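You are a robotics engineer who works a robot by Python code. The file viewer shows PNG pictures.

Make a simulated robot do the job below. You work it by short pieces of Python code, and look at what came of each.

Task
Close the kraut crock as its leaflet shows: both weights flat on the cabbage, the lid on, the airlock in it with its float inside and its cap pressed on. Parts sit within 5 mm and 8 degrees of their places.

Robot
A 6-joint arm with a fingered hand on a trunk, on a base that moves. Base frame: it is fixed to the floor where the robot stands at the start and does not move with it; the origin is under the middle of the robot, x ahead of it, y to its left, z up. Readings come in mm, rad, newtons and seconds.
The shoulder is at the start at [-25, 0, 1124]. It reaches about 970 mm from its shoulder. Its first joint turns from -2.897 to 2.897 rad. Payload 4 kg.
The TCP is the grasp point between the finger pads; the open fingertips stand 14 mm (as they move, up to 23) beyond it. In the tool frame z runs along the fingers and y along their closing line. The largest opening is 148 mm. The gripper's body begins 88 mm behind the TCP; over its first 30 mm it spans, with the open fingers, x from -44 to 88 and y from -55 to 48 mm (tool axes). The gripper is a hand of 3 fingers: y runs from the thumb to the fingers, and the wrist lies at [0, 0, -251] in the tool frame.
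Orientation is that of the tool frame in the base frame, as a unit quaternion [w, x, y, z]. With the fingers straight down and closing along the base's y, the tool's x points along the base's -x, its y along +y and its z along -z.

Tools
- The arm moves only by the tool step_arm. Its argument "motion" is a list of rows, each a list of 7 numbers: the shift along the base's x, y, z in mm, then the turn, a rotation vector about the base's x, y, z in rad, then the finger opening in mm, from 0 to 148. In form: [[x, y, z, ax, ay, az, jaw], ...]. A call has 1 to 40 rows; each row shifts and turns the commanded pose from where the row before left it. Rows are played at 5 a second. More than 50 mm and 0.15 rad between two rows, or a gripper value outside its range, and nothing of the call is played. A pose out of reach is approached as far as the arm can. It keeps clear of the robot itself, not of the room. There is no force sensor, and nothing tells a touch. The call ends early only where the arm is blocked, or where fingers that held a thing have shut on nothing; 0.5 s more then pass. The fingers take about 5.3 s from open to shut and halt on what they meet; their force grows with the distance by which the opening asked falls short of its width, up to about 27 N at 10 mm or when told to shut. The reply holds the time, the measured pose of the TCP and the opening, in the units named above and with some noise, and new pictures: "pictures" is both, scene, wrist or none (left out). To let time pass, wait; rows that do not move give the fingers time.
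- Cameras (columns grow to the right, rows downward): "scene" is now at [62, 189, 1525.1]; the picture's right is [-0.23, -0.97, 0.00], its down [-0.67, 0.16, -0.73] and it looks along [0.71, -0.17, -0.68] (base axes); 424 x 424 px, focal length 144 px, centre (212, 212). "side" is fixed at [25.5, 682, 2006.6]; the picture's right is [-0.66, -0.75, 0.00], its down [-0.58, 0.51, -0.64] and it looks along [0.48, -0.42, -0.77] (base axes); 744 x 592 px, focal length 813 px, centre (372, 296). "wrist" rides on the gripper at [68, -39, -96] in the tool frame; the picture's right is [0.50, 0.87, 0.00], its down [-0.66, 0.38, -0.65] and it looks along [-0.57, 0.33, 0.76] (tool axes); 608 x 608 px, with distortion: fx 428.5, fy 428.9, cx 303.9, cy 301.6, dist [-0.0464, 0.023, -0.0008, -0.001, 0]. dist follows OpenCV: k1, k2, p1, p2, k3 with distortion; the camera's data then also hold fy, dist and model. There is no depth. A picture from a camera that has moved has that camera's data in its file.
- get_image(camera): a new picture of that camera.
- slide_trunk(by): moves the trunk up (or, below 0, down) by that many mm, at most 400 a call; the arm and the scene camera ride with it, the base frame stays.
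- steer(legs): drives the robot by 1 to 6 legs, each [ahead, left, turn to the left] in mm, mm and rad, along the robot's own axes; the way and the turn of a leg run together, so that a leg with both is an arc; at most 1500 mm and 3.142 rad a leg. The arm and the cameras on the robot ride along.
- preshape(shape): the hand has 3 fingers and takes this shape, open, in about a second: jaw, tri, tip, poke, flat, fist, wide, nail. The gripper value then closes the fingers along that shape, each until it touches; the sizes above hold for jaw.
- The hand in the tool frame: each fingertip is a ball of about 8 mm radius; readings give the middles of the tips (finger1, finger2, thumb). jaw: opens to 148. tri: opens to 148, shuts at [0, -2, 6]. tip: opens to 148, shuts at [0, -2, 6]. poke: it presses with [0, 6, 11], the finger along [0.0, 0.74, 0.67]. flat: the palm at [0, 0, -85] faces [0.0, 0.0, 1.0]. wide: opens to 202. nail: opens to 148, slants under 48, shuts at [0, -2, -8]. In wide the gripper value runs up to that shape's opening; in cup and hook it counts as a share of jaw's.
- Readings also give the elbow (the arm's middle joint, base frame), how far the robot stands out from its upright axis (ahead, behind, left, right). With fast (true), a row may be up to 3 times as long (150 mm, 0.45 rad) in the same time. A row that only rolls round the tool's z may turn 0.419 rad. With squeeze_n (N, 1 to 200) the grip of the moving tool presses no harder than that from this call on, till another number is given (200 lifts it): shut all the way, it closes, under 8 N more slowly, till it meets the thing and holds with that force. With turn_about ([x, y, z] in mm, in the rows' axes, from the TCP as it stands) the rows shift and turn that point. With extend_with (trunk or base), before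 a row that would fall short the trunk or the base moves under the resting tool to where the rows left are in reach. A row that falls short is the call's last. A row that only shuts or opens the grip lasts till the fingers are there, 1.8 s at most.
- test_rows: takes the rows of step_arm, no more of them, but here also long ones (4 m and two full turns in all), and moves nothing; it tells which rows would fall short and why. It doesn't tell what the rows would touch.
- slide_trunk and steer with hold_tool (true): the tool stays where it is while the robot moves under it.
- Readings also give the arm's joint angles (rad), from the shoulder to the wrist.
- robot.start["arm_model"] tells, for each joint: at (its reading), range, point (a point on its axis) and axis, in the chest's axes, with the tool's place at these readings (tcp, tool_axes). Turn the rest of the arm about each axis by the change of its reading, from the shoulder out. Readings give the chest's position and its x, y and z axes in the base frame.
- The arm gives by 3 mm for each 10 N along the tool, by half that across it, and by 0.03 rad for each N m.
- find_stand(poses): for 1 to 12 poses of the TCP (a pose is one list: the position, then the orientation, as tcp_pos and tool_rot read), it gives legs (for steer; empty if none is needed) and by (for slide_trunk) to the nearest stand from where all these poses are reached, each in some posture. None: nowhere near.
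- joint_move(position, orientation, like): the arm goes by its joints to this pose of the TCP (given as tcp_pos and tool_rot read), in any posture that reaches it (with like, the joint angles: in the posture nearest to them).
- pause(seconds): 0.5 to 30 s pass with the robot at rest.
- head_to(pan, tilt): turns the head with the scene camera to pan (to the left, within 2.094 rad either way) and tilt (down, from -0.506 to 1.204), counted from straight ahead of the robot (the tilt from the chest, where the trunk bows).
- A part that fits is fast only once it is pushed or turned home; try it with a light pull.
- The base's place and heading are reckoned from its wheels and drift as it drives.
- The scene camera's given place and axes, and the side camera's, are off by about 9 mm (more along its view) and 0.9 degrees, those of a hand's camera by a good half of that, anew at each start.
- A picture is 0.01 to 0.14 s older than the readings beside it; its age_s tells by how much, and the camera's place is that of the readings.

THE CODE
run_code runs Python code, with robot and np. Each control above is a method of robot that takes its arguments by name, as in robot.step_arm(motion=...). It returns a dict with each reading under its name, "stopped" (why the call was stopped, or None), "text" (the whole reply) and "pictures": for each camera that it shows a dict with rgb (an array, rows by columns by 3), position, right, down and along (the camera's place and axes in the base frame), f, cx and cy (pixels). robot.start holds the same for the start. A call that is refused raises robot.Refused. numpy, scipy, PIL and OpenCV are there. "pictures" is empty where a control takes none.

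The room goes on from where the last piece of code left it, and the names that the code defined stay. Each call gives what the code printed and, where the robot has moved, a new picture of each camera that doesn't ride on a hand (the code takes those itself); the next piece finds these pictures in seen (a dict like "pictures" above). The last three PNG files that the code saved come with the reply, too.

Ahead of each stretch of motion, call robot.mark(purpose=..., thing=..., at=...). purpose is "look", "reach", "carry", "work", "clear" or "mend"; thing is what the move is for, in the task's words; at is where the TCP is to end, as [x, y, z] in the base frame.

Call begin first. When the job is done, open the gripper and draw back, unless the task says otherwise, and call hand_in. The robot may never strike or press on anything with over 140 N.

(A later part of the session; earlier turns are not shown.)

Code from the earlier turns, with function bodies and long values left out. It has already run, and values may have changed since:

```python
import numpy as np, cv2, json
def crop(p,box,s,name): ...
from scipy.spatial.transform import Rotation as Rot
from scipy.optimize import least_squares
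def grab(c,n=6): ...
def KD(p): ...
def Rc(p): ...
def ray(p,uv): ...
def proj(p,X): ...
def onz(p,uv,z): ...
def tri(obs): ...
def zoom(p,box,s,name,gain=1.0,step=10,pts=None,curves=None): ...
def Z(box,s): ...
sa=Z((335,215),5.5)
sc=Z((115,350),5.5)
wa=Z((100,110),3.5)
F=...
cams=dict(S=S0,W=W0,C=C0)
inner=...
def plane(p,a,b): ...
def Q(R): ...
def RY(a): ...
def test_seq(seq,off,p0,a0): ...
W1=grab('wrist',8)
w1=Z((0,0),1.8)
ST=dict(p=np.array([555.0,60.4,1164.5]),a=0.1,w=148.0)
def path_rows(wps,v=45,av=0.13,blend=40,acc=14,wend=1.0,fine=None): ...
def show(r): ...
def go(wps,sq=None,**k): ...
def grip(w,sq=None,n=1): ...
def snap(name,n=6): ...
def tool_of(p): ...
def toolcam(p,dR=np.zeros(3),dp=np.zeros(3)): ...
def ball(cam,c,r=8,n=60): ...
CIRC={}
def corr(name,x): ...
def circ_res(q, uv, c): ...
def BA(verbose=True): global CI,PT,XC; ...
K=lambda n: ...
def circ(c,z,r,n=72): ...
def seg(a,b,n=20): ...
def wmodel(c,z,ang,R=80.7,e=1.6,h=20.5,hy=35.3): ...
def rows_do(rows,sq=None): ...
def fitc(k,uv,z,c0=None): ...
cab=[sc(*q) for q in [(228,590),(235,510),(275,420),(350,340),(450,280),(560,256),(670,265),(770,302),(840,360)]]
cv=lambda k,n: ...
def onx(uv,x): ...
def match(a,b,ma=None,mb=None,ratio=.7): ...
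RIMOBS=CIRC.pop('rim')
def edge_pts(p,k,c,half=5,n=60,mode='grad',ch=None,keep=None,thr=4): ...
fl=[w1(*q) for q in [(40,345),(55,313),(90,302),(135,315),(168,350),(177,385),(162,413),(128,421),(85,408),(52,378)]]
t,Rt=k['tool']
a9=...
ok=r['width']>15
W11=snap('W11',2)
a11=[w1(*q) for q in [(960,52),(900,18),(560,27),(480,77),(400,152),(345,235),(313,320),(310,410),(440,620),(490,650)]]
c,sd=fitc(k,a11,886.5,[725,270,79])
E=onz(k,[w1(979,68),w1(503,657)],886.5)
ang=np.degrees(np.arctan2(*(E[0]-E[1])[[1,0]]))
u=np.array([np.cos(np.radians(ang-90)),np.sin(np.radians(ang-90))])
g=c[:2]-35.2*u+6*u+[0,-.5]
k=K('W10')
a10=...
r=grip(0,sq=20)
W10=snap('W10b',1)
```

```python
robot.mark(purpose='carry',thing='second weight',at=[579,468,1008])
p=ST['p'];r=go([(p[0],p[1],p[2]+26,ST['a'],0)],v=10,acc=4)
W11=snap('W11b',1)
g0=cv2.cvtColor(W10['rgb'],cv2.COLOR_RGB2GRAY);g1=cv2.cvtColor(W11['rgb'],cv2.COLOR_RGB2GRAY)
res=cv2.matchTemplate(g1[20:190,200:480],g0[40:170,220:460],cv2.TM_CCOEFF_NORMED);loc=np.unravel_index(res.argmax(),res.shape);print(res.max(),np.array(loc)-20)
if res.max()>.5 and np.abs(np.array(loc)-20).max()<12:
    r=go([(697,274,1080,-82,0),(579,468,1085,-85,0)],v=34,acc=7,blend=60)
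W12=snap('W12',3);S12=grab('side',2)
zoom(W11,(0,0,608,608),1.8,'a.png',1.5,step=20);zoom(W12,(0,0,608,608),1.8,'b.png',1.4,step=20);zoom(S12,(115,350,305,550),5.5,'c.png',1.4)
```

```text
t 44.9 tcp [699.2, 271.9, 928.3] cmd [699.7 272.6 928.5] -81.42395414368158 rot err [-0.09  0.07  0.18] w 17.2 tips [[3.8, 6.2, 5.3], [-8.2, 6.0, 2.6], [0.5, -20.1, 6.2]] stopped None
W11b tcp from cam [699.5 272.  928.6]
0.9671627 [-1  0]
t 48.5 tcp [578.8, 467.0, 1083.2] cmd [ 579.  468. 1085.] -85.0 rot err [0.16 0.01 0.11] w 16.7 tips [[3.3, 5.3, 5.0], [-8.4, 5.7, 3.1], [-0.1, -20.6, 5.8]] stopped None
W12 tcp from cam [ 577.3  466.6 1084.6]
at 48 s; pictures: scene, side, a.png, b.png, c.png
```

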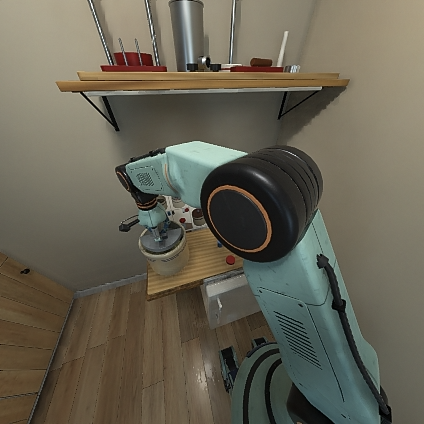

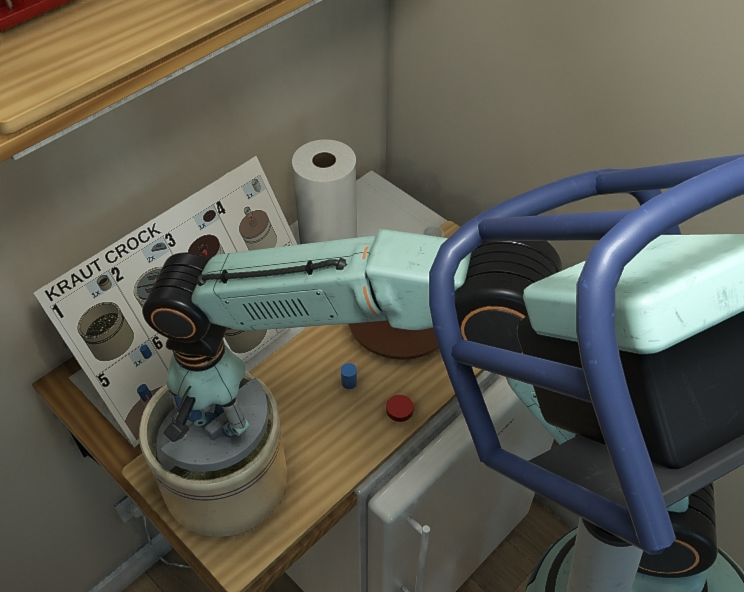

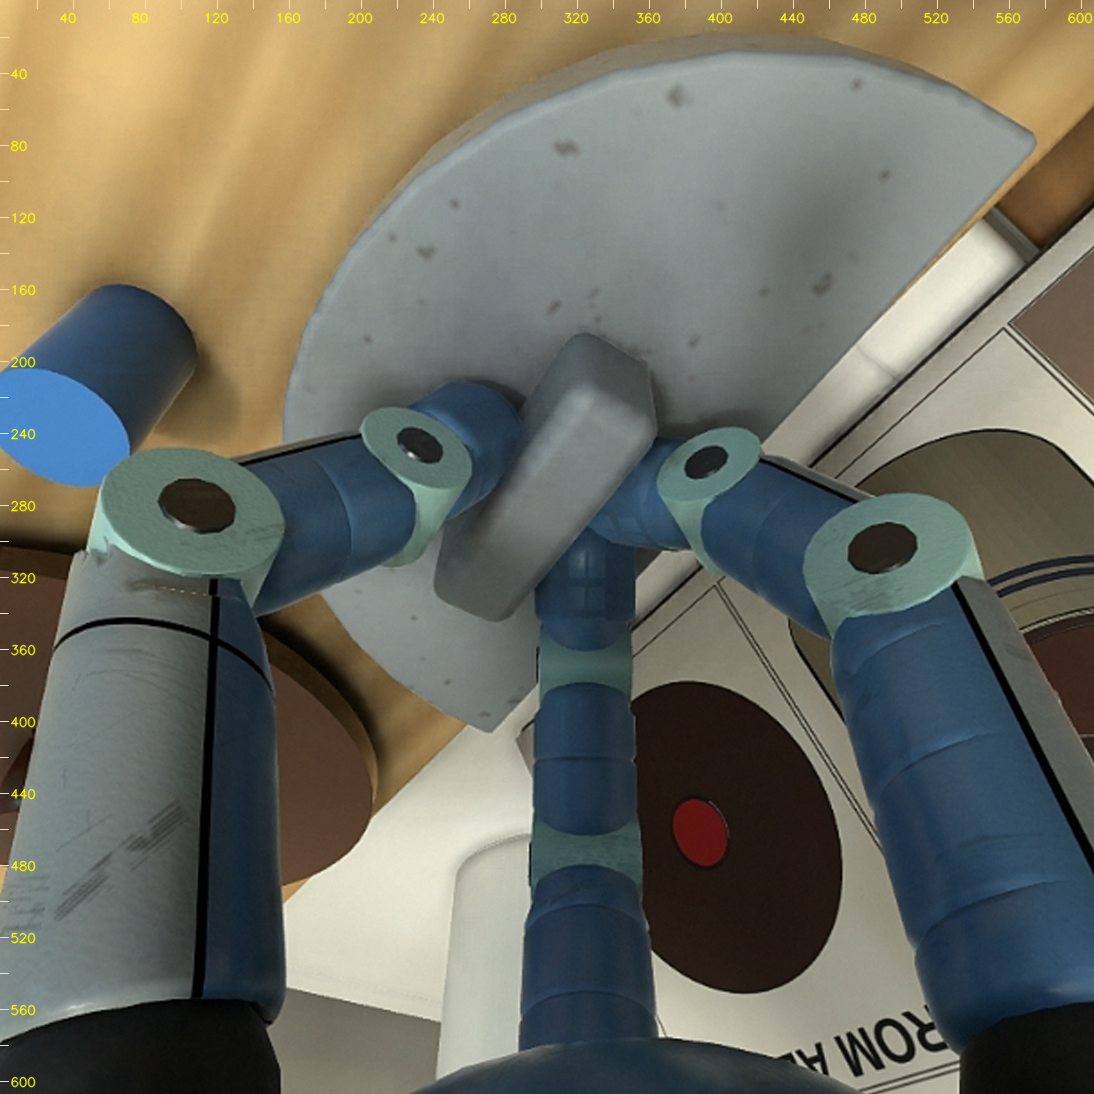

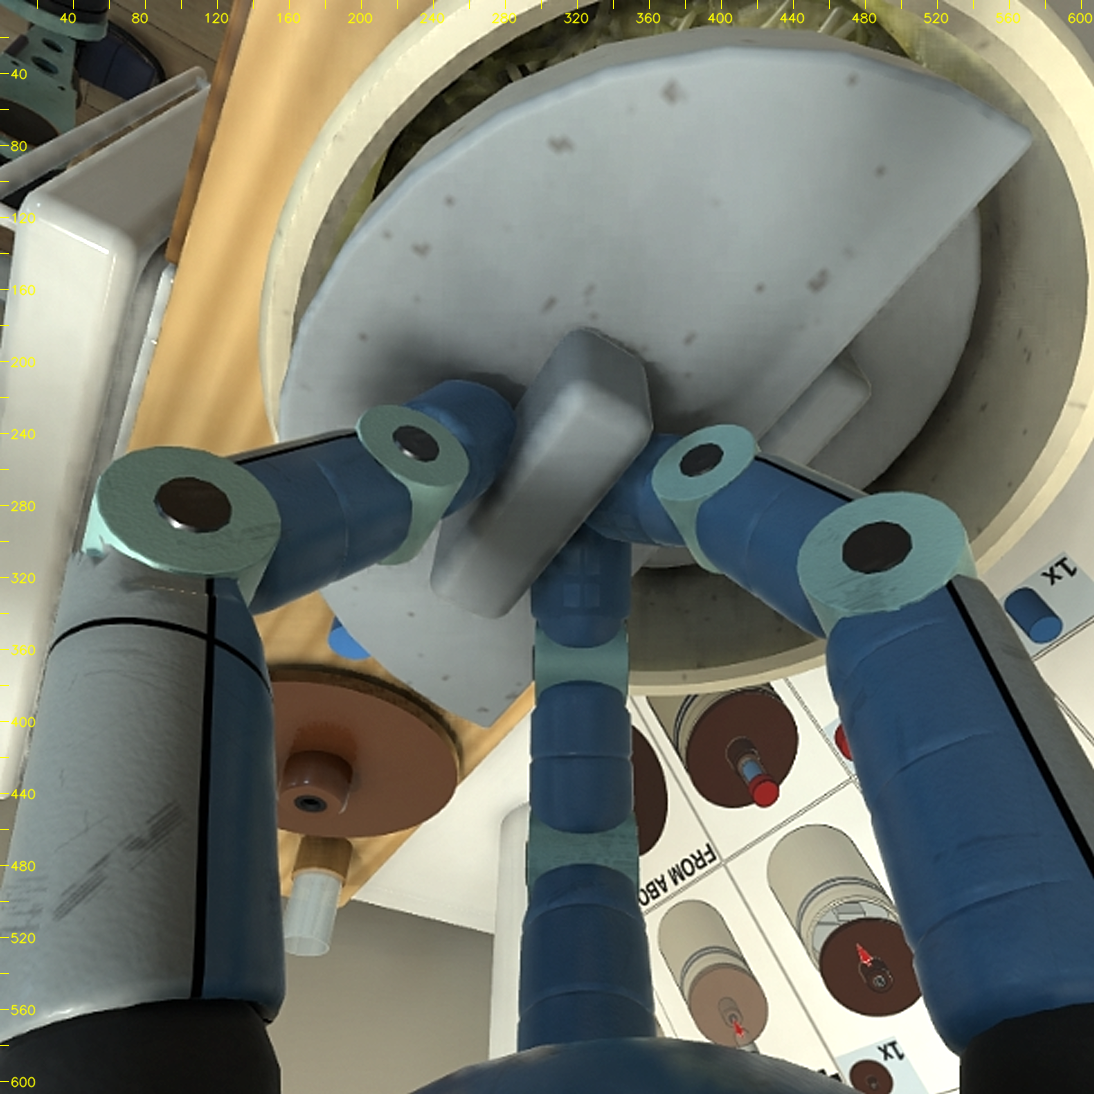

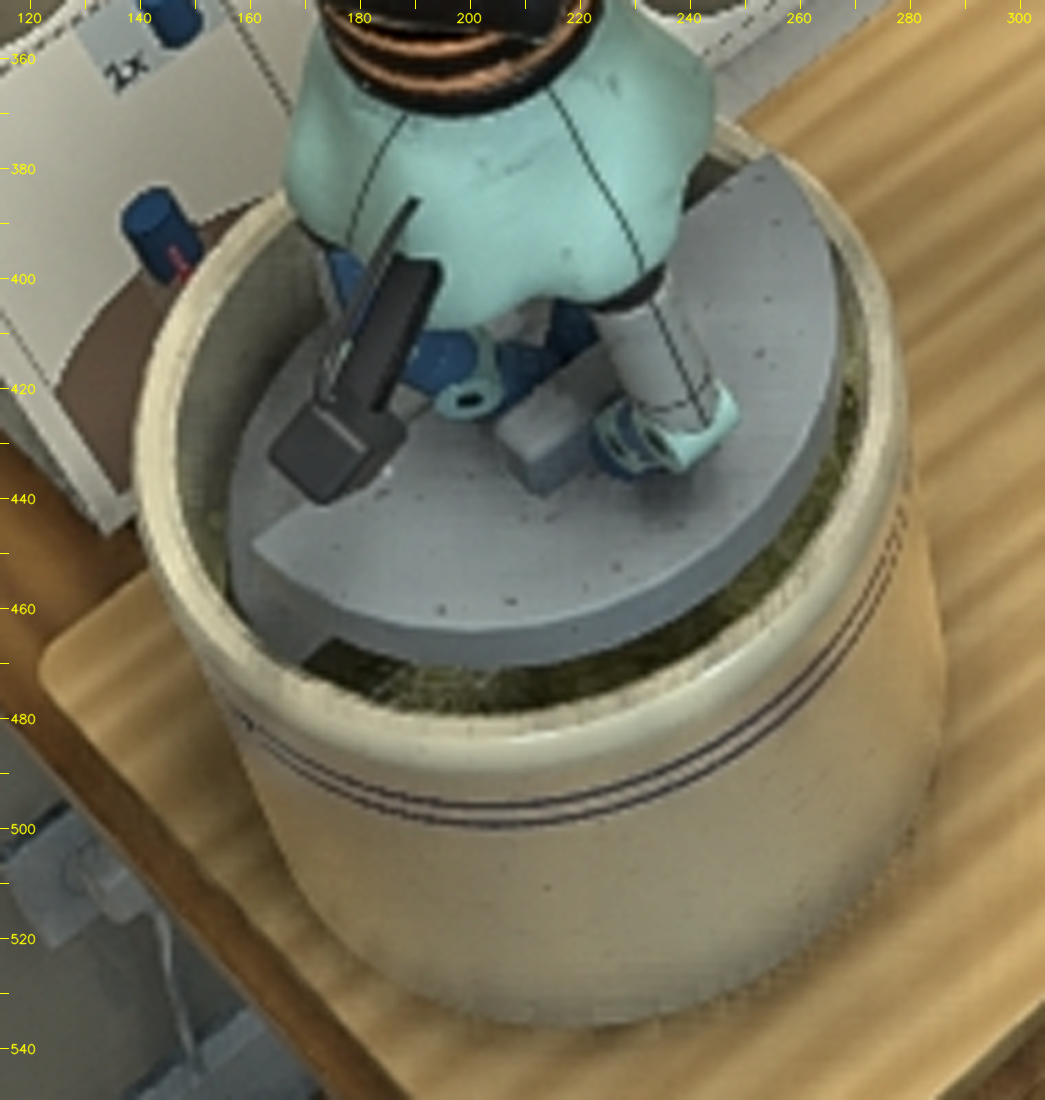

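```python
F['hole']['W12']=w1(310,803);F['airtop']['W12']=w1(307,946)
F['cap7']=dict(W12=w1(765,794),W6=w1(664,742),W7=w1(672,896),W8=w1(678,901),W1=w1(645,739))
F['capicon']['W8']=w1(784,845)
rim12=[w1(*q) for q in [(556,3),(480,35),(410,90),(350,165),(312,245),(299,315),(940,3),(1000,50),(1050,125),(1080,210),(1088,290),(1075,380),(1040,460),(985,535),(815,633),(750,660),(690,671),(635,673)]]
CIRC['rim']=dict(c=[609,467,1031,86.5],obs=dict(W12=rim12,W7=RIMOBS['obs']['W7'],W6=RIMOBS['obs']['W6'],S=RIMOBS['obs']['S']))
CIRC['Ain']=dict(c=[610,469,993,79.3],obs=dict(W12=[w1(*q) for q in [(978,215),(981,280),(972,340),(945,405),(905,455),(870,485),(690,563),(640,567)]],
 W8=[w1(*q) for q in [(826,3),(852,70),(872,140),(881,240),(871,335),(800,487),(755,546),(690,598),(630,631),(520,665),(440,673),(360,668),(280,651)]],
 S=[sc(*q) for q in [(740,272),(680,242),(590,222),(500,228),(410,261),(330,316),(270,380),(237,450),(228,530),(240,600)]]))
F['Ainc']=dict(W8=w1(265,646),S=sc(767,288))
BA(False);print(PT['Ainc'])
print({k:(v[:3].round(1),np.degrees(v[3:]).round(2)) for k,v in XC['e'].items()})
zA=CI['Ain'][2]
for E in (onz(K('S'),[sc(303,662),sc(767,288)],zA),onz(K('W8'),[w1(580,3),w1(265,646)],zA)): print('A edge',E.round(1),np.degrees(np.arctan2(*(E[0]-E[1])[[1,0]])))
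# held B pose
sp9=[(607,68),(696,24),(834,13),(857,88),(809,181),(762,188),(706,232),(593,203),(517,115),(493,156),(441,233),(976,61),(526,603),(461,552)]
sp12=[(560,145),(673,92),(852,79),(881,171),(818,280),(760,288),(690,338),(549,304),(450,201),(421,249),(363,337),(1035,139),(487,730),(410,612)]
XB=onz(K('W9'),[w1(*q) for q in sp9],886.5);cB,_=fitc(K('W9'),a9,886.5,[725,270,79]);aB=np.arctan2(*(XB[11]-XB[12])[[1,0]])
MB=(XB-[cB[0],cB[1],886.5])@Rot.from_euler('z',aB).as_matrix()
def poseB(kk,uv,idx,x0,suv=None):
    def f(x):
        P=MB@(Rot.from_rotvec([x[3],x[4],0])*Rot.from_euler('z',x[5])).as_matrix().T+x[:3]
        o=(proj(kk,P[idx])-np.array(uv)).ravel()
        if suv is not None: o=np.r_[o,(proj(K('S'),P[[11,12]])-np.array(suv)).ravel()]
        return o
    s=least_squares(f,x0,loss='soft_l1');print('B',s.x[:3].round(1),np.degrees(s.x[3:]).round(2),np.abs(s.fun).max().round(1));return s.x
xB=poseB(K('W12'),[w1(*q) for q in sp12],list(range(14)),[607,467,1068,0,0,1.65])
xB2=poseB(K('W12'),[w1(*q) for q in sp12],list(range(14)),[607,467,1068,0,0,1.65],[sc(252,543),sc(773,153)])
print(K('W12')['tool'][0])
```

```text
mount [-1.57 -4.72 -3.32] [ 0.26 -0.32  0.25] sd [0.45 0.42 0.61] [0.12 0.11 0.1 ] side [ 7.5  6.  10.7] [-0.42  0.54 -0.12] base [2.798 2.199 0.   ]
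big: [('prior', np.float64(3.9)), ('leaf_br:S', np.float64(2.1)), ('rim:W12', np.float64(4.9)), ('rim:W7', np.float64(7.2)), ('rim:W6', np.float64(3.3)), ('rim:S', np.float64(3.0)), ('Ain:W12', np.float64(3.6)), ('Ain:W8', np.float64(2.8))]
Atop [ 603.9 -174.8  887.5   79. ] [0.7 0.7 1.  0.5]
stripeU [ 609.1  468.6 1000.2   93.6] [1.  0.9 1.4 0.8]
stripeL [608.9 468.  988.2  92.9] [1.  0.9 1.6 1. ]
cab [608.2 467.2 969.1  86.1] [0.7 0.8 2.5 1. ]
floatT [621.2 208.3 902.5  13.5] [0.5 0.6 0.7 0.1]
rim [ 608.5  467.2 1030.7   88.3] [0.7 0.6 1.  0.5]
Ain [610.8 469.1 993.6  78.8] [0.8 0.7 1.4 0.7]
[620.94455057 388.55756242 991.69638345]
{'W': (array([0.1, 0. , 0.3]), array([ 0.02, -0.05, -0.02])), 'W1': (array([ 0.2, -0.3, -0. ]), array([ 0.  ,  0.01, -0.03])), 'W12': (array([ 0.9,  0.5, -0.1]), array([ 0.02,  0.07, -0.03])), 'W2': (array([ 0. , -0.4,  0.1]), array([ 0.  , -0.01, -0.07])), 'W3': (array([ 0.1,  0.5, -0.1]), array([ 0.05,  0.02, -0.01])), 'W6': (array([-2.1, -0.9, -0.6]), array([ 0.02, -0.14,  0.42])), 'W7': (array([-0.9,  2.4, -0. ]), array([-0.16,  0.08, -0.03])), 'W8': (array([ 1.3, -0.6,  0.3]), array([ 0.07,  0.02, -0.09])), 'W9': (array([-0.2, -0.2,  0. ]), array([0.02, 0.02, 0.01]))}
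A edge [[606.2 542.  993.6]
 [619.4 389.3 993.6]] 94.9611264601884
A edge [[608.  527.1 993.6]
 [620.6 390.9 993.6]] 95.28649113929346
B [ 605.5  467.  1068.9] [ 0.5  -1.14 93.8 ] 35.5
B [ 605.5  467.  1069. ] [ 0.46 -1.2  93.8 ] 35.6
[ 578.1733524   467.0441685  1084.55277794]
at 48 s; pictures: none, as the robot has not moved
```

```python
robot.mark(purpose='carry',thing='second weight',at=[580,468,1008])
r=go([(580.4,468.3,1066,-83.7,0),(580.4,468.3,1007.3,-83.7,0)],v=14,acc=4,blend=8)
W13=snap('W13',2);S13=grab('side',2)
zoom(W13,(0,0,608,608),1.8,'b.png',1.4,step=20);zoom(S13,(115,350,305,550),5.5,'c.png',1.4)
```

```text
t 50.7 tcp [580.5, 467.5, 1006.8] cmd [ 580.4  468.3 1007.3] -83.7 rot err [0.16 0.01 0.27] w 17.6 tips [[3.4, 4.5, 5.7], [-9.5, 3.1, 4.4], [0.7, -20.9, 5.2]] stopped None
W13 tcp from cam [ 579.1  466.7 1008.4]
at 51 s; pictures: scene, side, b.png, c.png
```

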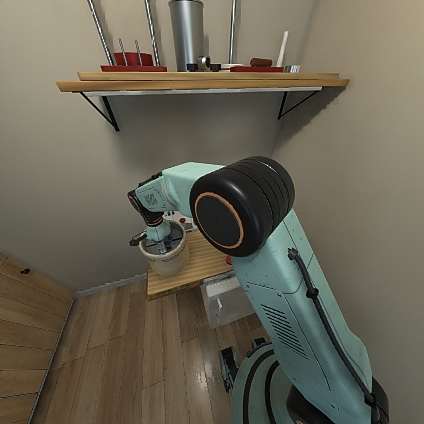

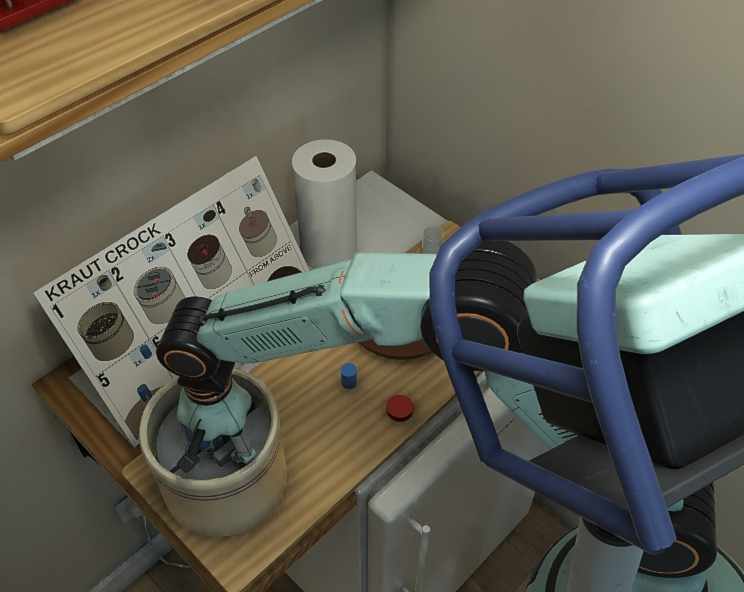

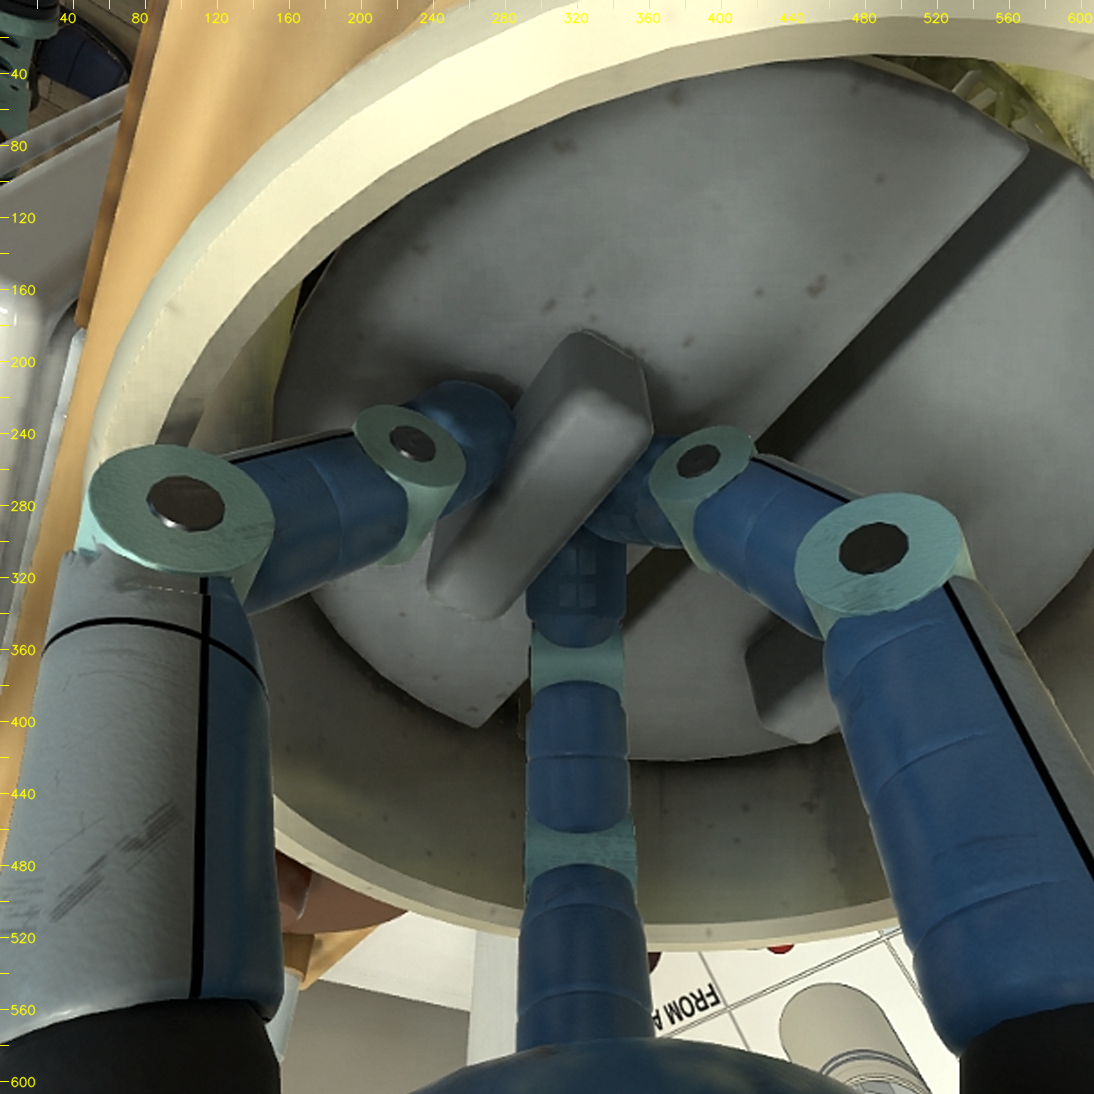

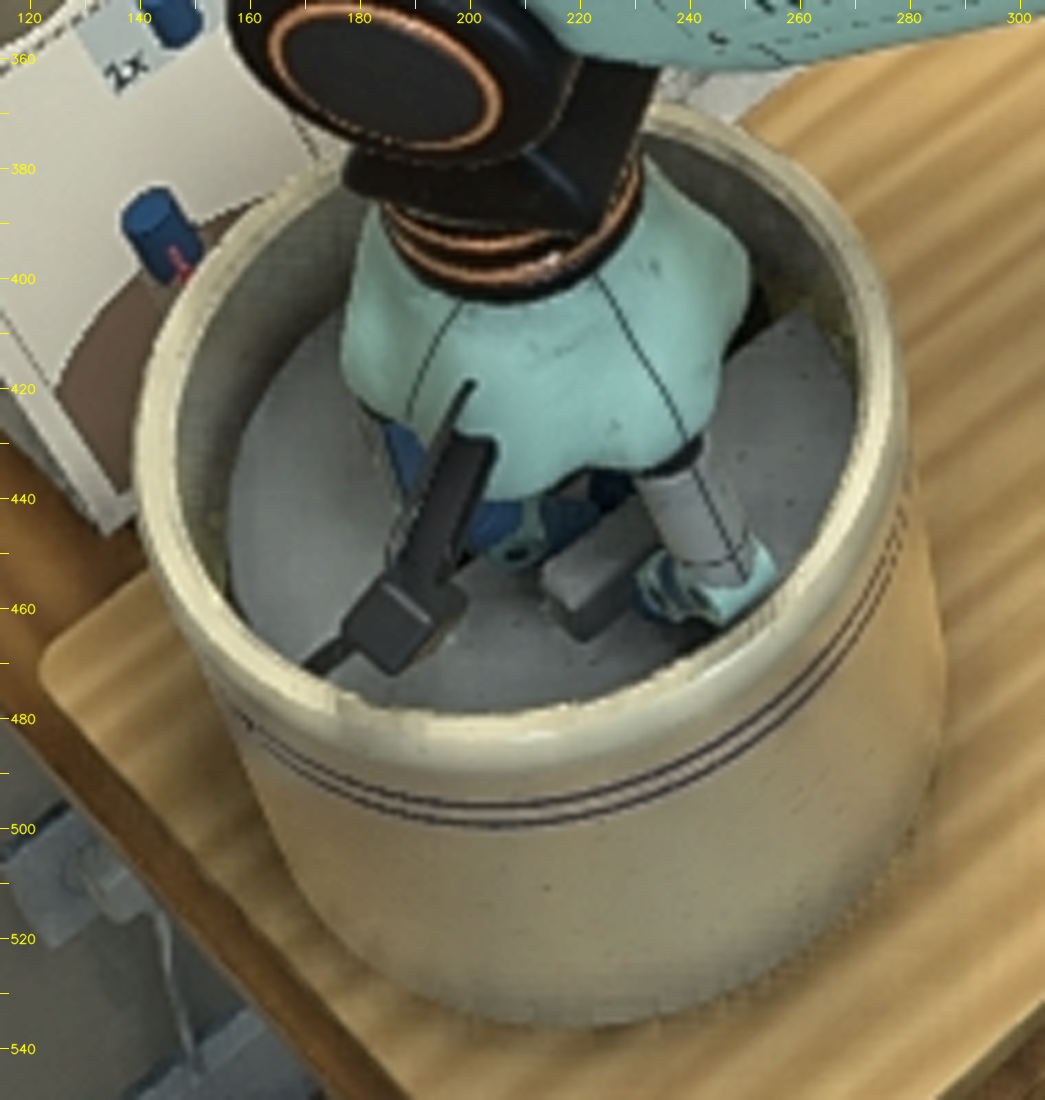

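```python
sp13=[(564,146),(676,95),(852,88),(880,178),(817,285),(759,292),(689,341),(549,305),(453,201),(421,248),(361,337),(1031,151),(479,730)]
k=K('W13') if 'W13' in XC['e'] else corr('W13',XC)
xB=poseB(k,[w1(*q) for q in sp13],list(range(13)),[607,467,993,0,0,1.65])
for z in (991,993):
    for nm,E in (('A',onz(k,[w1(1074,163),w1(790,462),w1(630,625)],z)),('B',onz(k,[w1(1031,151),w1(755,440),w1(479,730)],z))): print(z,nm,E.round(1).tolist(),np.degrees(np.arctan2(*(E[0]-E[-1])[[1,0]])))
# rim rings in this view
inn_top=[w1(*q) for q in [(160,438),(205,345),(270,255),(360,175),(470,108),(600,57),(740,27),(880,15),(1000,20),(1085,35)]]
inn_low=[w1(*q) for q in [(200,445),(240,360),(300,282),(390,208),(490,148),(610,100),(750,66),(880,54),(1000,62),(1085,77),(280,797),(360,845),(450,885),(515,903),(640,921),(730,923),(820,914),(890,899)]]
for z in (1026,1028,1030,1032): print(z,fitc(k,inn_low,z,[608,467,86]),fitc(k,inn_top,z+2,[608,467,86]),fitc(corr('W7',dict(XC,e={})),RIMOBS['obs']['W7'],z,[608,467,86]),fitc(corr('W12',dict(XC,e={})),rim12,z,[608,467,86]))
```

```text
B [606.2 466.2 992.7] [-0.33 -0.75 94.09] 1.1
991 A [[605.0, 547.6, 991.0], [611.3, 488.1, 991.0], [616.0, 437.1, 991.0]] 95.67710580072452
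991 B [[598.6, 544.8, 991.0], [602.6, 487.5, 991.0], [610.5, 384.2, 991.0]] 94.24032411611006
993 A [[603.6, 547.3, 993.0], [609.9, 488.7, 993.0], [614.4, 438.6, 993.0]] 95.67710580072448
993 B [[597.4, 544.5, 993.0], [601.3, 488.2, 993.0], [609.1, 386.7, 993.0]] 94.24032411611007
1026 (array([616.15, 463.68,  92.47]), 0.64) (array([610.07, 465.17,  90.77]), 0.17) (array([612.58, 461.32,  91.7 ]), 1.0) (array([610.18, 464.6 ,  91.15]), 1.07)
1028 (array([613.99, 465.24,  90.21]), 0.62) (array([608.01, 466.74,  88.49]), 0.16) (array([612.32, 463.04,  89.56]), 0.98) (array([609.13, 465.41,  90.  ]), 1.06)
1030 (array([611.83, 466.81,  87.95]), 0.61) (array([605.95, 468.3 ,  86.21]), 0.16) (array([612.05, 464.76,  87.42]), 0.95) (array([608.09, 466.22,  88.84]), 1.05)
1032 (array([609.68, 468.38,  85.69]), 0.59) (array([603.89, 469.87,  83.94]), 0.15) (array([611.79, 466.47,  85.28]), 0.93) (array([607.04, 467.03,  87.69]), 1.03)
at 51 s; pictures: none, as the robot has not moved
```

```python
robot.mark(purpose='clear',thing='second weight',at=[580,468,1080])
r=grip(38)
W14=snap('W14',2)
zoom(W14,(0,0,608,608),1.8,'a.png',1.6,step=20)
zoom(W1,(195,125,290,220),10,'b.png',2.2,step=5)
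zoom(W12,(145,360,275,540),6,'c.png',1.6)
```

```text
t 52.0 tcp [580.6, 468.0, 1008.8] cmd [ 580.4  468.3 1007.3] -83.7 rot err [0.24 0.09 0.19] w 47.7 tips [[23.9, 14.2, 6.1], [-22.4, 13.5, 5.8], [-0.4, -35.2, 5.5]] stopped None
W14 tcp from cam [ 580.   467.1 1007.5]
at 53 s; pictures: scene, side, a.png, b.png, c.png
```

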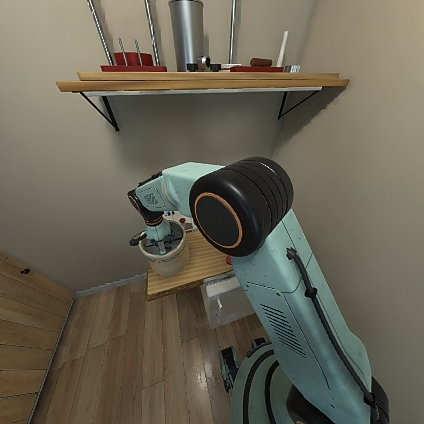

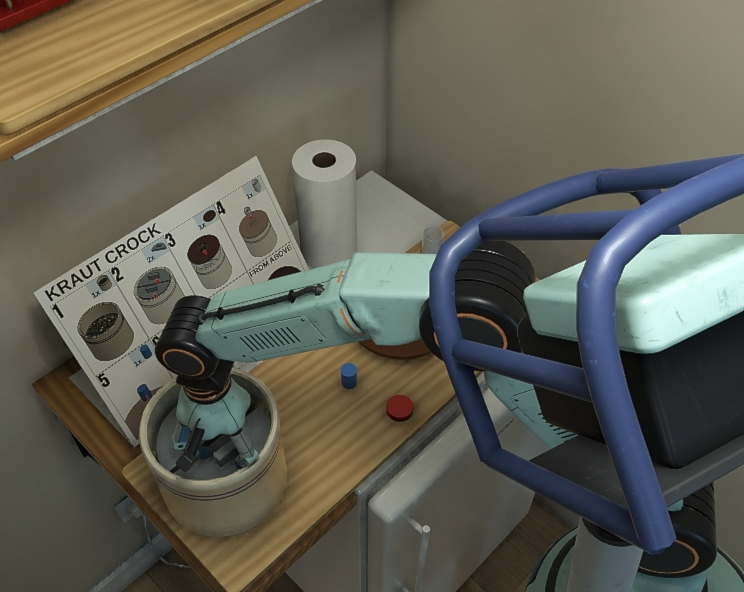

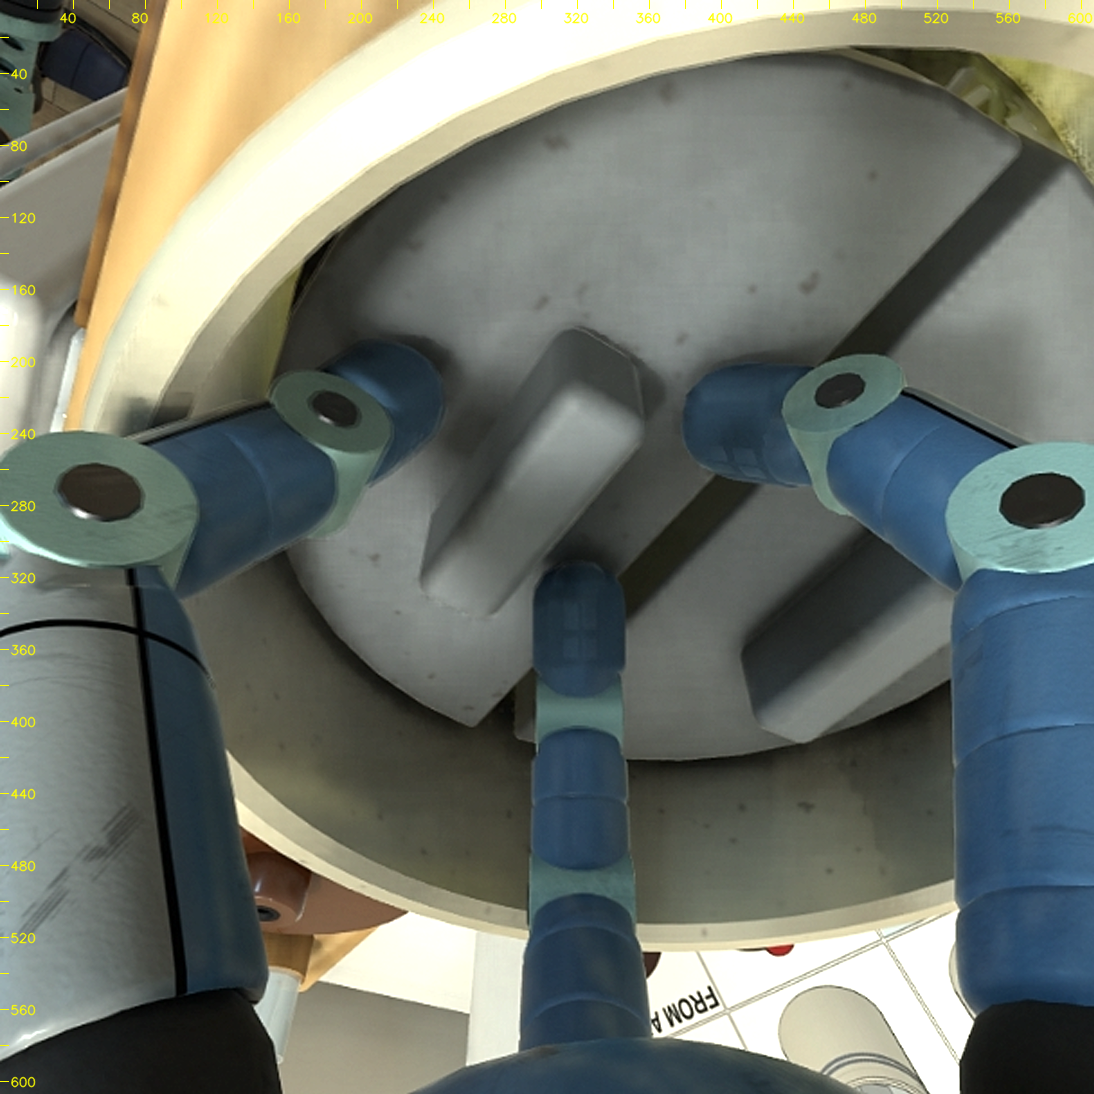

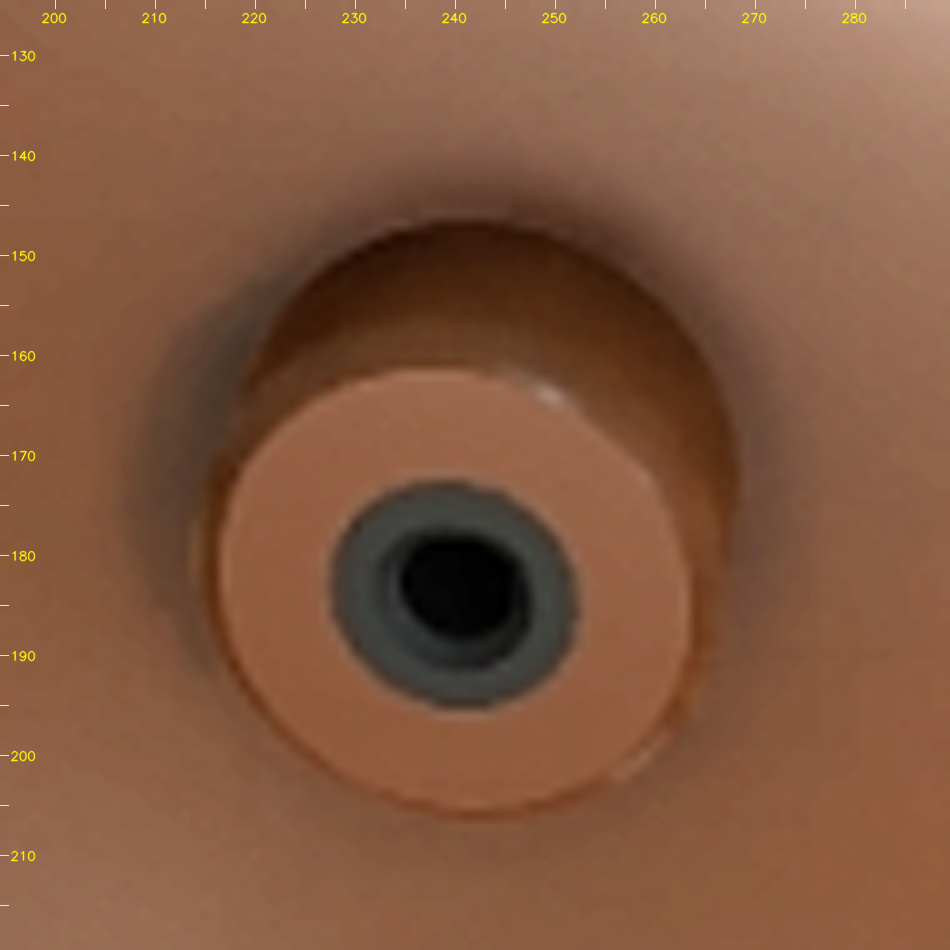

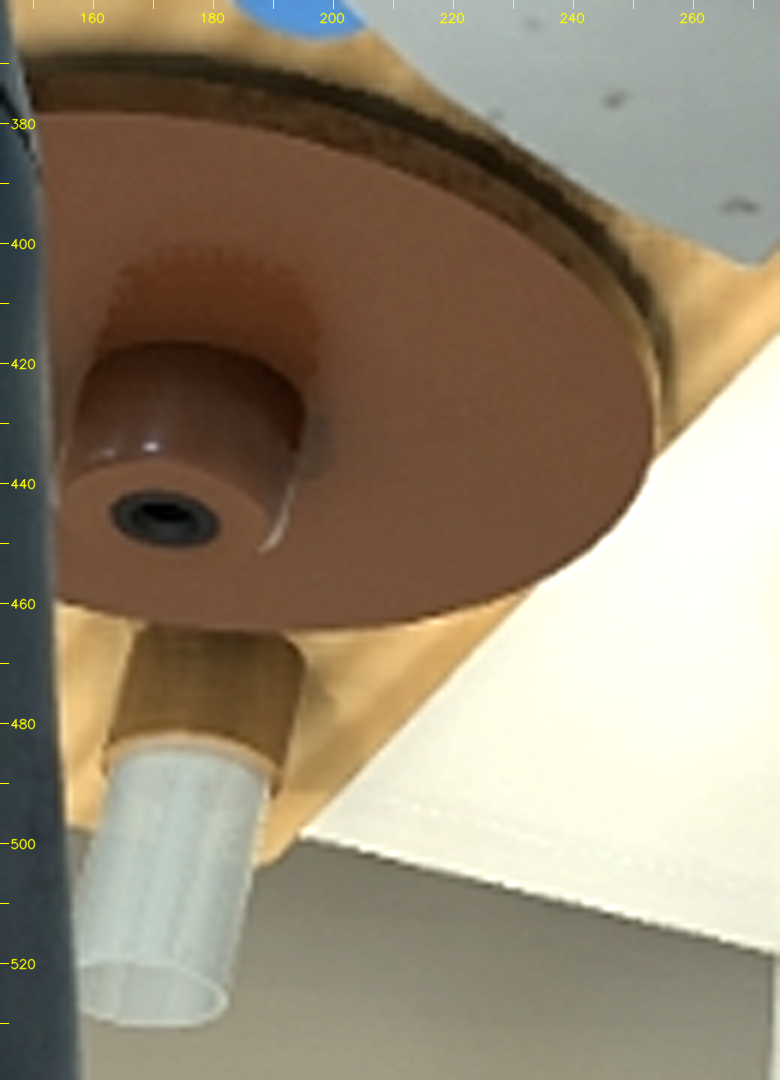

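```python
RIM2=CIRC.pop('rim');AIN=CIRC.pop('Ain');F.pop('Ainc')
k1=Z((195,125),10);k12=Z((145,360),6)
F['hole']['W1']=k1(455,596);F['hole']['W12']=k12(165,519);F['airtop']['W12']=k12(152,993)
CIRC['knobB']=dict(c=[666,49,885,22],obs=dict(W1=[k1(*q) for q in [(250,380),(290,300),(360,245),(460,218),(560,237),(650,295),(715,375),(740,470)]],W12=[k12(*q) for q in [(88,375),(125,349),(180,340),(240,352),(285,380),(306,415)]],W=[wa(*q) for q in [(687,730),(705,703),(750,691),(795,703),(815,730)]],S=[sa(*q) for q in [(297,548),(320,578),(362,589),(405,577),(432,545)]]))
CIRC['lidT']=dict(c=[666,49,885,93],obs=dict(W1=[w1(*q) for q in [(249,262),(262,195),(305,138),(370,105),(450,103),(530,135),(595,205),(625,295),(605,380),(545,440),(460,462),(370,445),(290,385),(258,320)]],
 W12=[k12(*q) for q in [(50,113),(200,118),(350,152),(480,210),(590,295),(650,400),(635,500),(540,580),(400,622),(260,630),(80,607)]],
 W=[wa(*q) for q in [(473,715),(505,622),(600,545),(750,513),(900,545),(1000,630),(1028,715),(990,815),(880,893),(750,917),(600,885),(500,800)]],
 S=[sa(*q) for q in [(66,530),(100,425),(200,340),(345,310),(500,338),(620,430),(663,550),(625,665),(520,750),(370,780),(220,750),(105,655)]]))
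BA(False);print(PT['hole'],PT['airtop'])
zt=PT['hole'][2]
print('grommet',fitc(K('W1'),[k1(*q) for q in [(330,585),(365,508),(445,480),(535,515),(580,605),(545,685),(465,712),(370,675)]],zt))
print('hole',fitc(K('W1'),[k1(*q) for q in [(378,590),(400,543),(450,528),(505,545),(532,600),(512,652),(460,670),(403,647)]],zt))
print('flat',fitc(K('W1'),[k1(*q) for q in [(218,560),(280,420),(430,368),(600,425),(692,600),(635,760),(480,817),(290,730)]],zt))
print('lid bottom edge',[ (z,fitc(K('W12'),[k12(*q) for q in [(50,72),(200,80),(350,115),(480,172),(590,255),(650,350)]],z,[666,49,93])) for z in (868,872,876)])
# float bottom -> board height
fb=[w1(*q) for q in [(125,245),(160,233),(195,243),(222,266),(235,298),(228,325)]]
print([(z,fitc(K('W9'),fb,z,[621,208,13])) for z in (864,867,870)])
```

```text
mount [-1.65 -4.89 -3.3 ] [ 0.2  -0.3   0.21] sd [0.44 0.42 0.61] [0.13 0.11 0.09] side [1.2 7.5 1.8] [-0.58  0.15 -0.11] base [2.627 1.699 0.   ]
big: [('lidT:W1', np.float64(2.3))]
Atop [ 604.  -174.8  887.2   79.2] [0.7 0.7 1.  0.5]
stripeU [ 607.7  468.  1001.1   94.2] [1.1 1.1 1.4 0.9]
stripeL [607.5 467.4 989.1  93.4] [1.2 1.1 1.6 1. ]
cab [609.  466.  965.4  86.1] [0.8 1.  2.7 1.1]
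floatT [620.9 208.4 902.6  13.5] [0.5 0.6 0.7 0.1]
knobB [665.5  49.2 882.5  23. ] [0.6 0.6 1.  0.3]
lidT [665.9  48.8 882.1  96.8] [0.6 0.6 0.8 0.2]
[665.73433885  49.09759325 909.10839171] [726.51304563 -82.65774914 946.17988748]
grommet (array([666.15,  49.51,  11.09]), 0.04)
hole (array([666.17,  49.58,   6.87]), 0.09)
flat (array([666.06,  49.74,  21.29]), 0.28)
lid bottom edge [(868, (array([666.46,  37.18, 101.22]), 0.03)), (872, (array([664.7 ,  43.4 ,  99.94]), 0.03)), (876, (array([662.94,  49.62,  98.65]), 0.03))]
[(864, (array([620.39, 207.52,  13.87]), 0.16)), (867, (array([620.76, 209.47,  13.63]), 0.16)), (870, (array([621.14, 211.41,  13.4 ]), 0.16))]
at 53 s; pictures: none, as the robot has not moved
```

```python
robot.mark(purpose='reach',thing='lid',at=[666,49,899])
r=go([(581,468.3,1075,-83.7,38),(640,200,1075,-120,62),(666,49.5,1010,-135,68),(666,49.5,945,-135,68)],v=42,acc=11,blend=45)
W15=snap('W15',3);S15=grab('side',4)
zoom(W15,(0,0,608,608),1.8,'a.png',1.6,step=20);zoom(S15,(115,350,305,550),5.5,'c.png',1.4)
```

```text
t 56.8 tcp [666.4, 50.4, 944.0] cmd [666.   49.5 945. ] -135.0 rot err [0.21 0.09 0.28] w 66.5 tips [[35.8, 20.8, 6.8], [-36.4, 20.5, 6.3], [-0.3, -41.2, 6.0]] stopped None
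W15 tcp from cam [664.8  48.3 944.5]
at 57 s; pictures: scene, side, a.png, c.png
```

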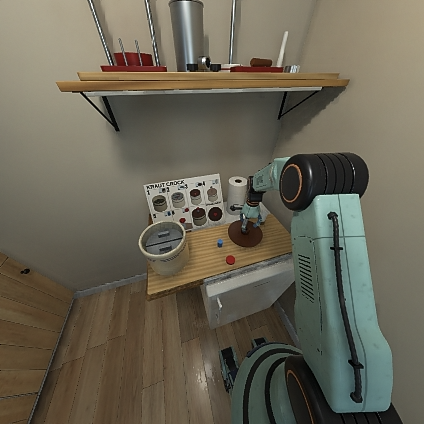

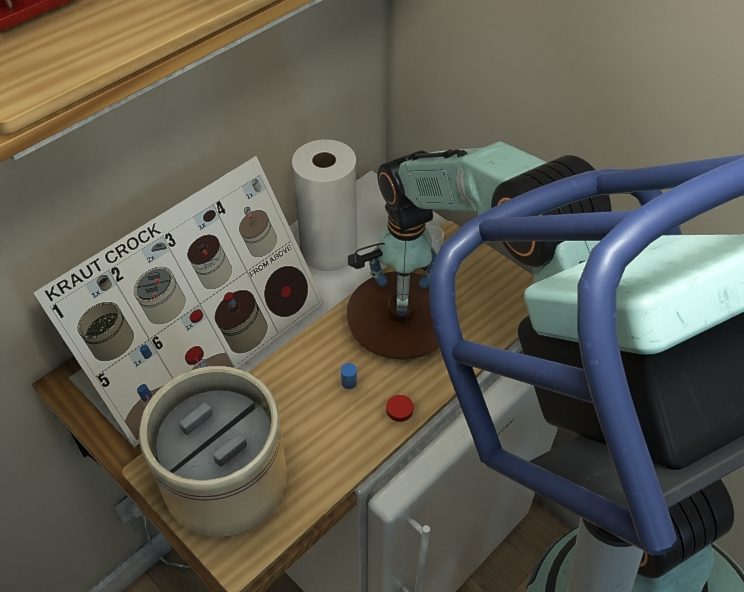

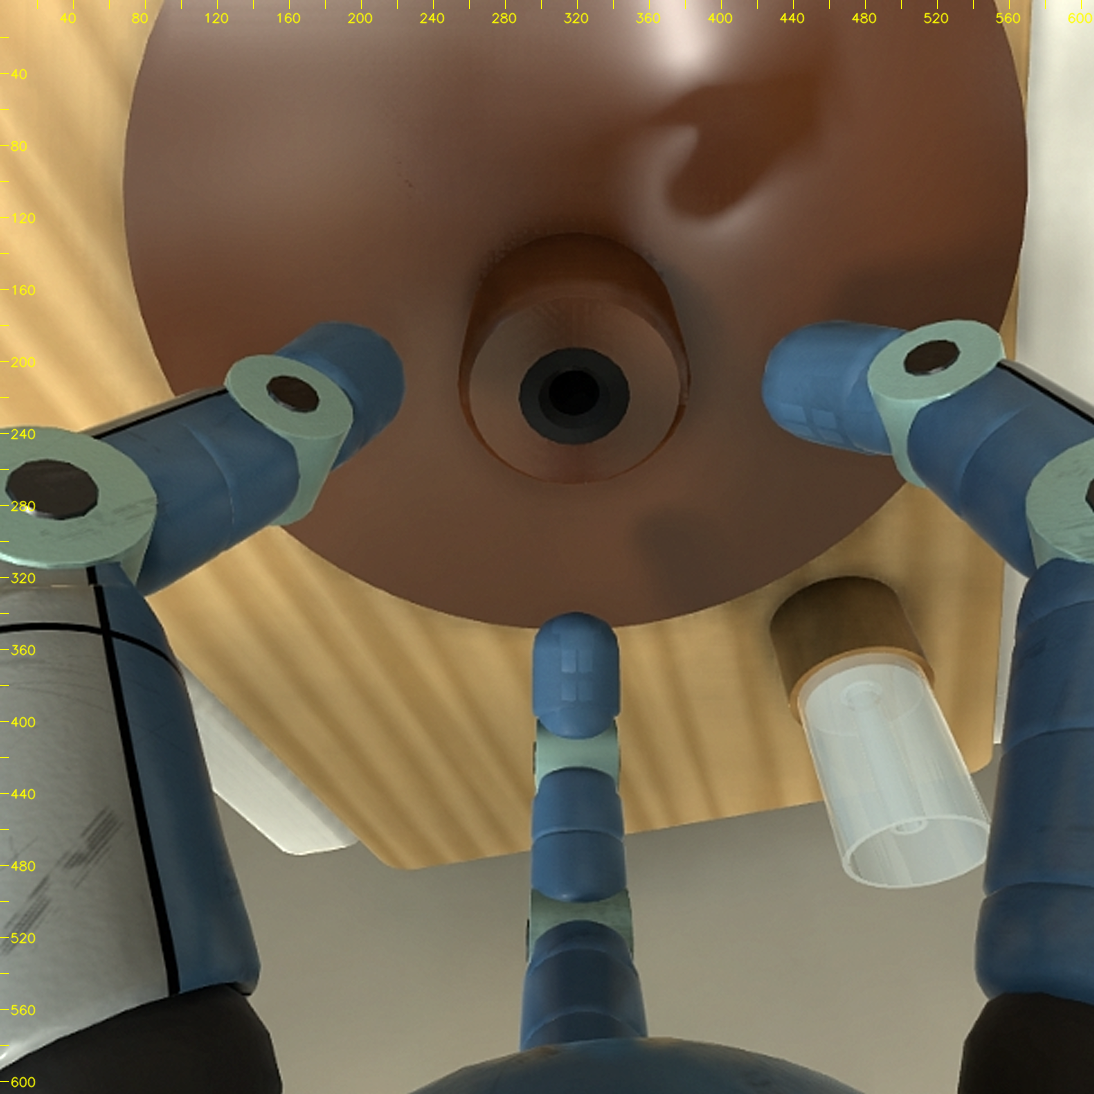

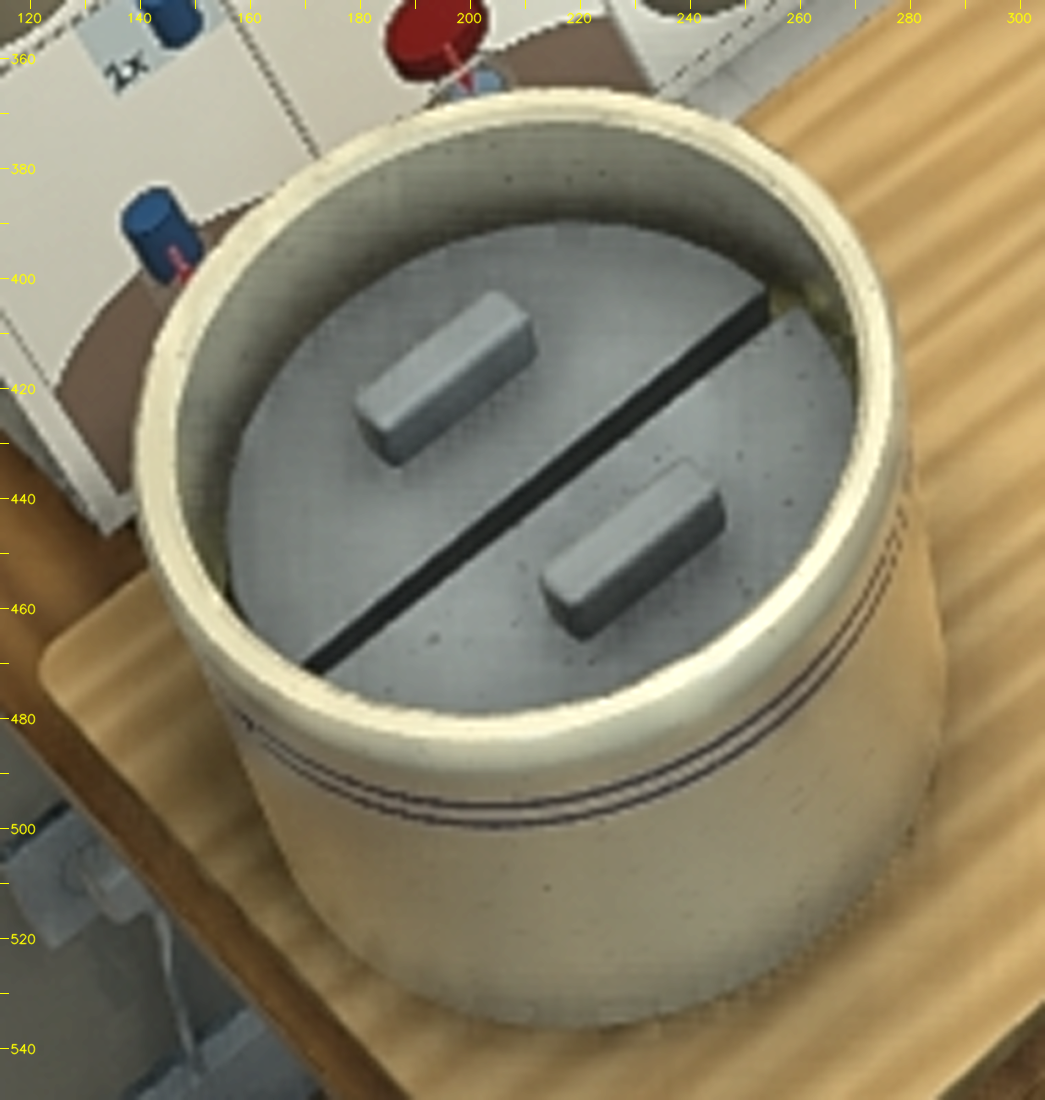

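```python
def raw(n): return corr(n,XC)
k=raw('W15')
c0=np.r_[onz(k,w1(574,396),909.1),11.1]
CIRC['grom']=dict(c=c0,obs=dict(W15=edge_pts(W15,k,c0,3,24),W1=[k1(*q) for q in [(330,585),(365,508),(445,480),(535,515),(580,605),(545,685),(465,712),(370,675)]]))
for n in ('W','W12','S'):
    CIRC['grom']['obs'][n]=edge_pts(cams[n],K(n),np.r_[onz(K(n),F['hole'][n],909.1),11.1],1.5,16)
CIRC['lidT']['obs']['W15']=[w1(*q) for q in [(163,3),(133,90),(123,190),(136,300),(170,390),(290,535),(380,590),(500,624),(650,623),(770,587),(860,533),(1003,325),(1023,240),(1026,150),(1010,60),(987,3)]]
CIRC['knobB']['obs']['W15']=[w1(*q) for q in [(476,290),(500,256),(535,237),(573,232),(615,239),(650,260),(672,295)]]
BA(False)
k=K('W15');t,Rt=k['tool'];print(t,(CI['grom'][:3]-t))
z=1012
hA=onz(K('S'),[sc(*q) for q in [(354,397),(497,288),(532,317),(388,434)]],z).mean(0);hB=onz(K('S'),[sc(*q) for q in [(537,571),(684,457),(720,489),(574,607)]],z).mean(0)
print(hA,hB,(hA+hB)/2,np.linalg.norm(hA-hB))
print(onz(K('S'),[sc(303,662),sc(767,288),sc(322,675),sc(802,310)],993))
print([(z,fitc(K('S'),inner,z)) for z in (1028,1030)],fitc(K('S'),cab,972,[608,467,86]))
zoom(W15,(415,310,565,505),5.5,'a.png',1.3)
```

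```text
mount [-1.42 -4.77 -3.54] [ 0.22 -0.28  0.25] sd [0.4  0.39 0.56] [0.11 0.09 0.09] side [1.1 7.6 2.8] [-0.56  0.17 -0.11] base [2.225e+00 2.076e+00 1.000e-03]
big: [('lidT:W1', np.float64(2.5)), ('lidT:W15', np.float64(3.0))]
Atop [ 603.6 -174.6  887.3   79.1] [0.6 0.6 0.9 0.5]
stripeU [ 607.4  468.3 1001.3   94.3] [1.1 1.1 1.4 0.9]
stripeL [607.2 467.7 989.3  93.5] [1.2 1.1 1.5 1. ]
cab [608.8 466.2 965.3  86.2] [0.7 1.  2.7 1.1]
floatT [620.5 208.7 902.7  13.5] [0.5 0.5 0.7 0.1]
knobB [665.4  49.7 883.2  23.7] [0.5 0.4 0.8 0.2]
lidT [665.1  48.9 882.5  96.7] [0.5 0.4 0.7 0.2]
grom [665.4  49.4 909.6  10.9] [0.5 0.4 0.7 0.1]
[665.86460446  48.10510977 944.57862642] [ -0.49846864   1.2859179  -34.93375921]
[ 644.0606638   470.49785797 1012.        ] [ 571.34007372  462.98911189 1012.        ] [ 607.70036876  466.74348493 1012.        ] 73.10721913471373
[[604.4106457  541.64398311 993.        ]
 [617.91998881 389.25574581 993.        ]
 [598.23774988 539.99728816 993.        ]
 [606.28284332 386.2734227  993.        ]]
[(1028, (array([609.49, 466.38,  86.09]), 0.64)), (1030, (array([608.3 , 466.84,  85.92]), 0.64))] (array([605.  , 467.86,  85.58]), 0.57)
at 57 s; pictures: a.png
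```

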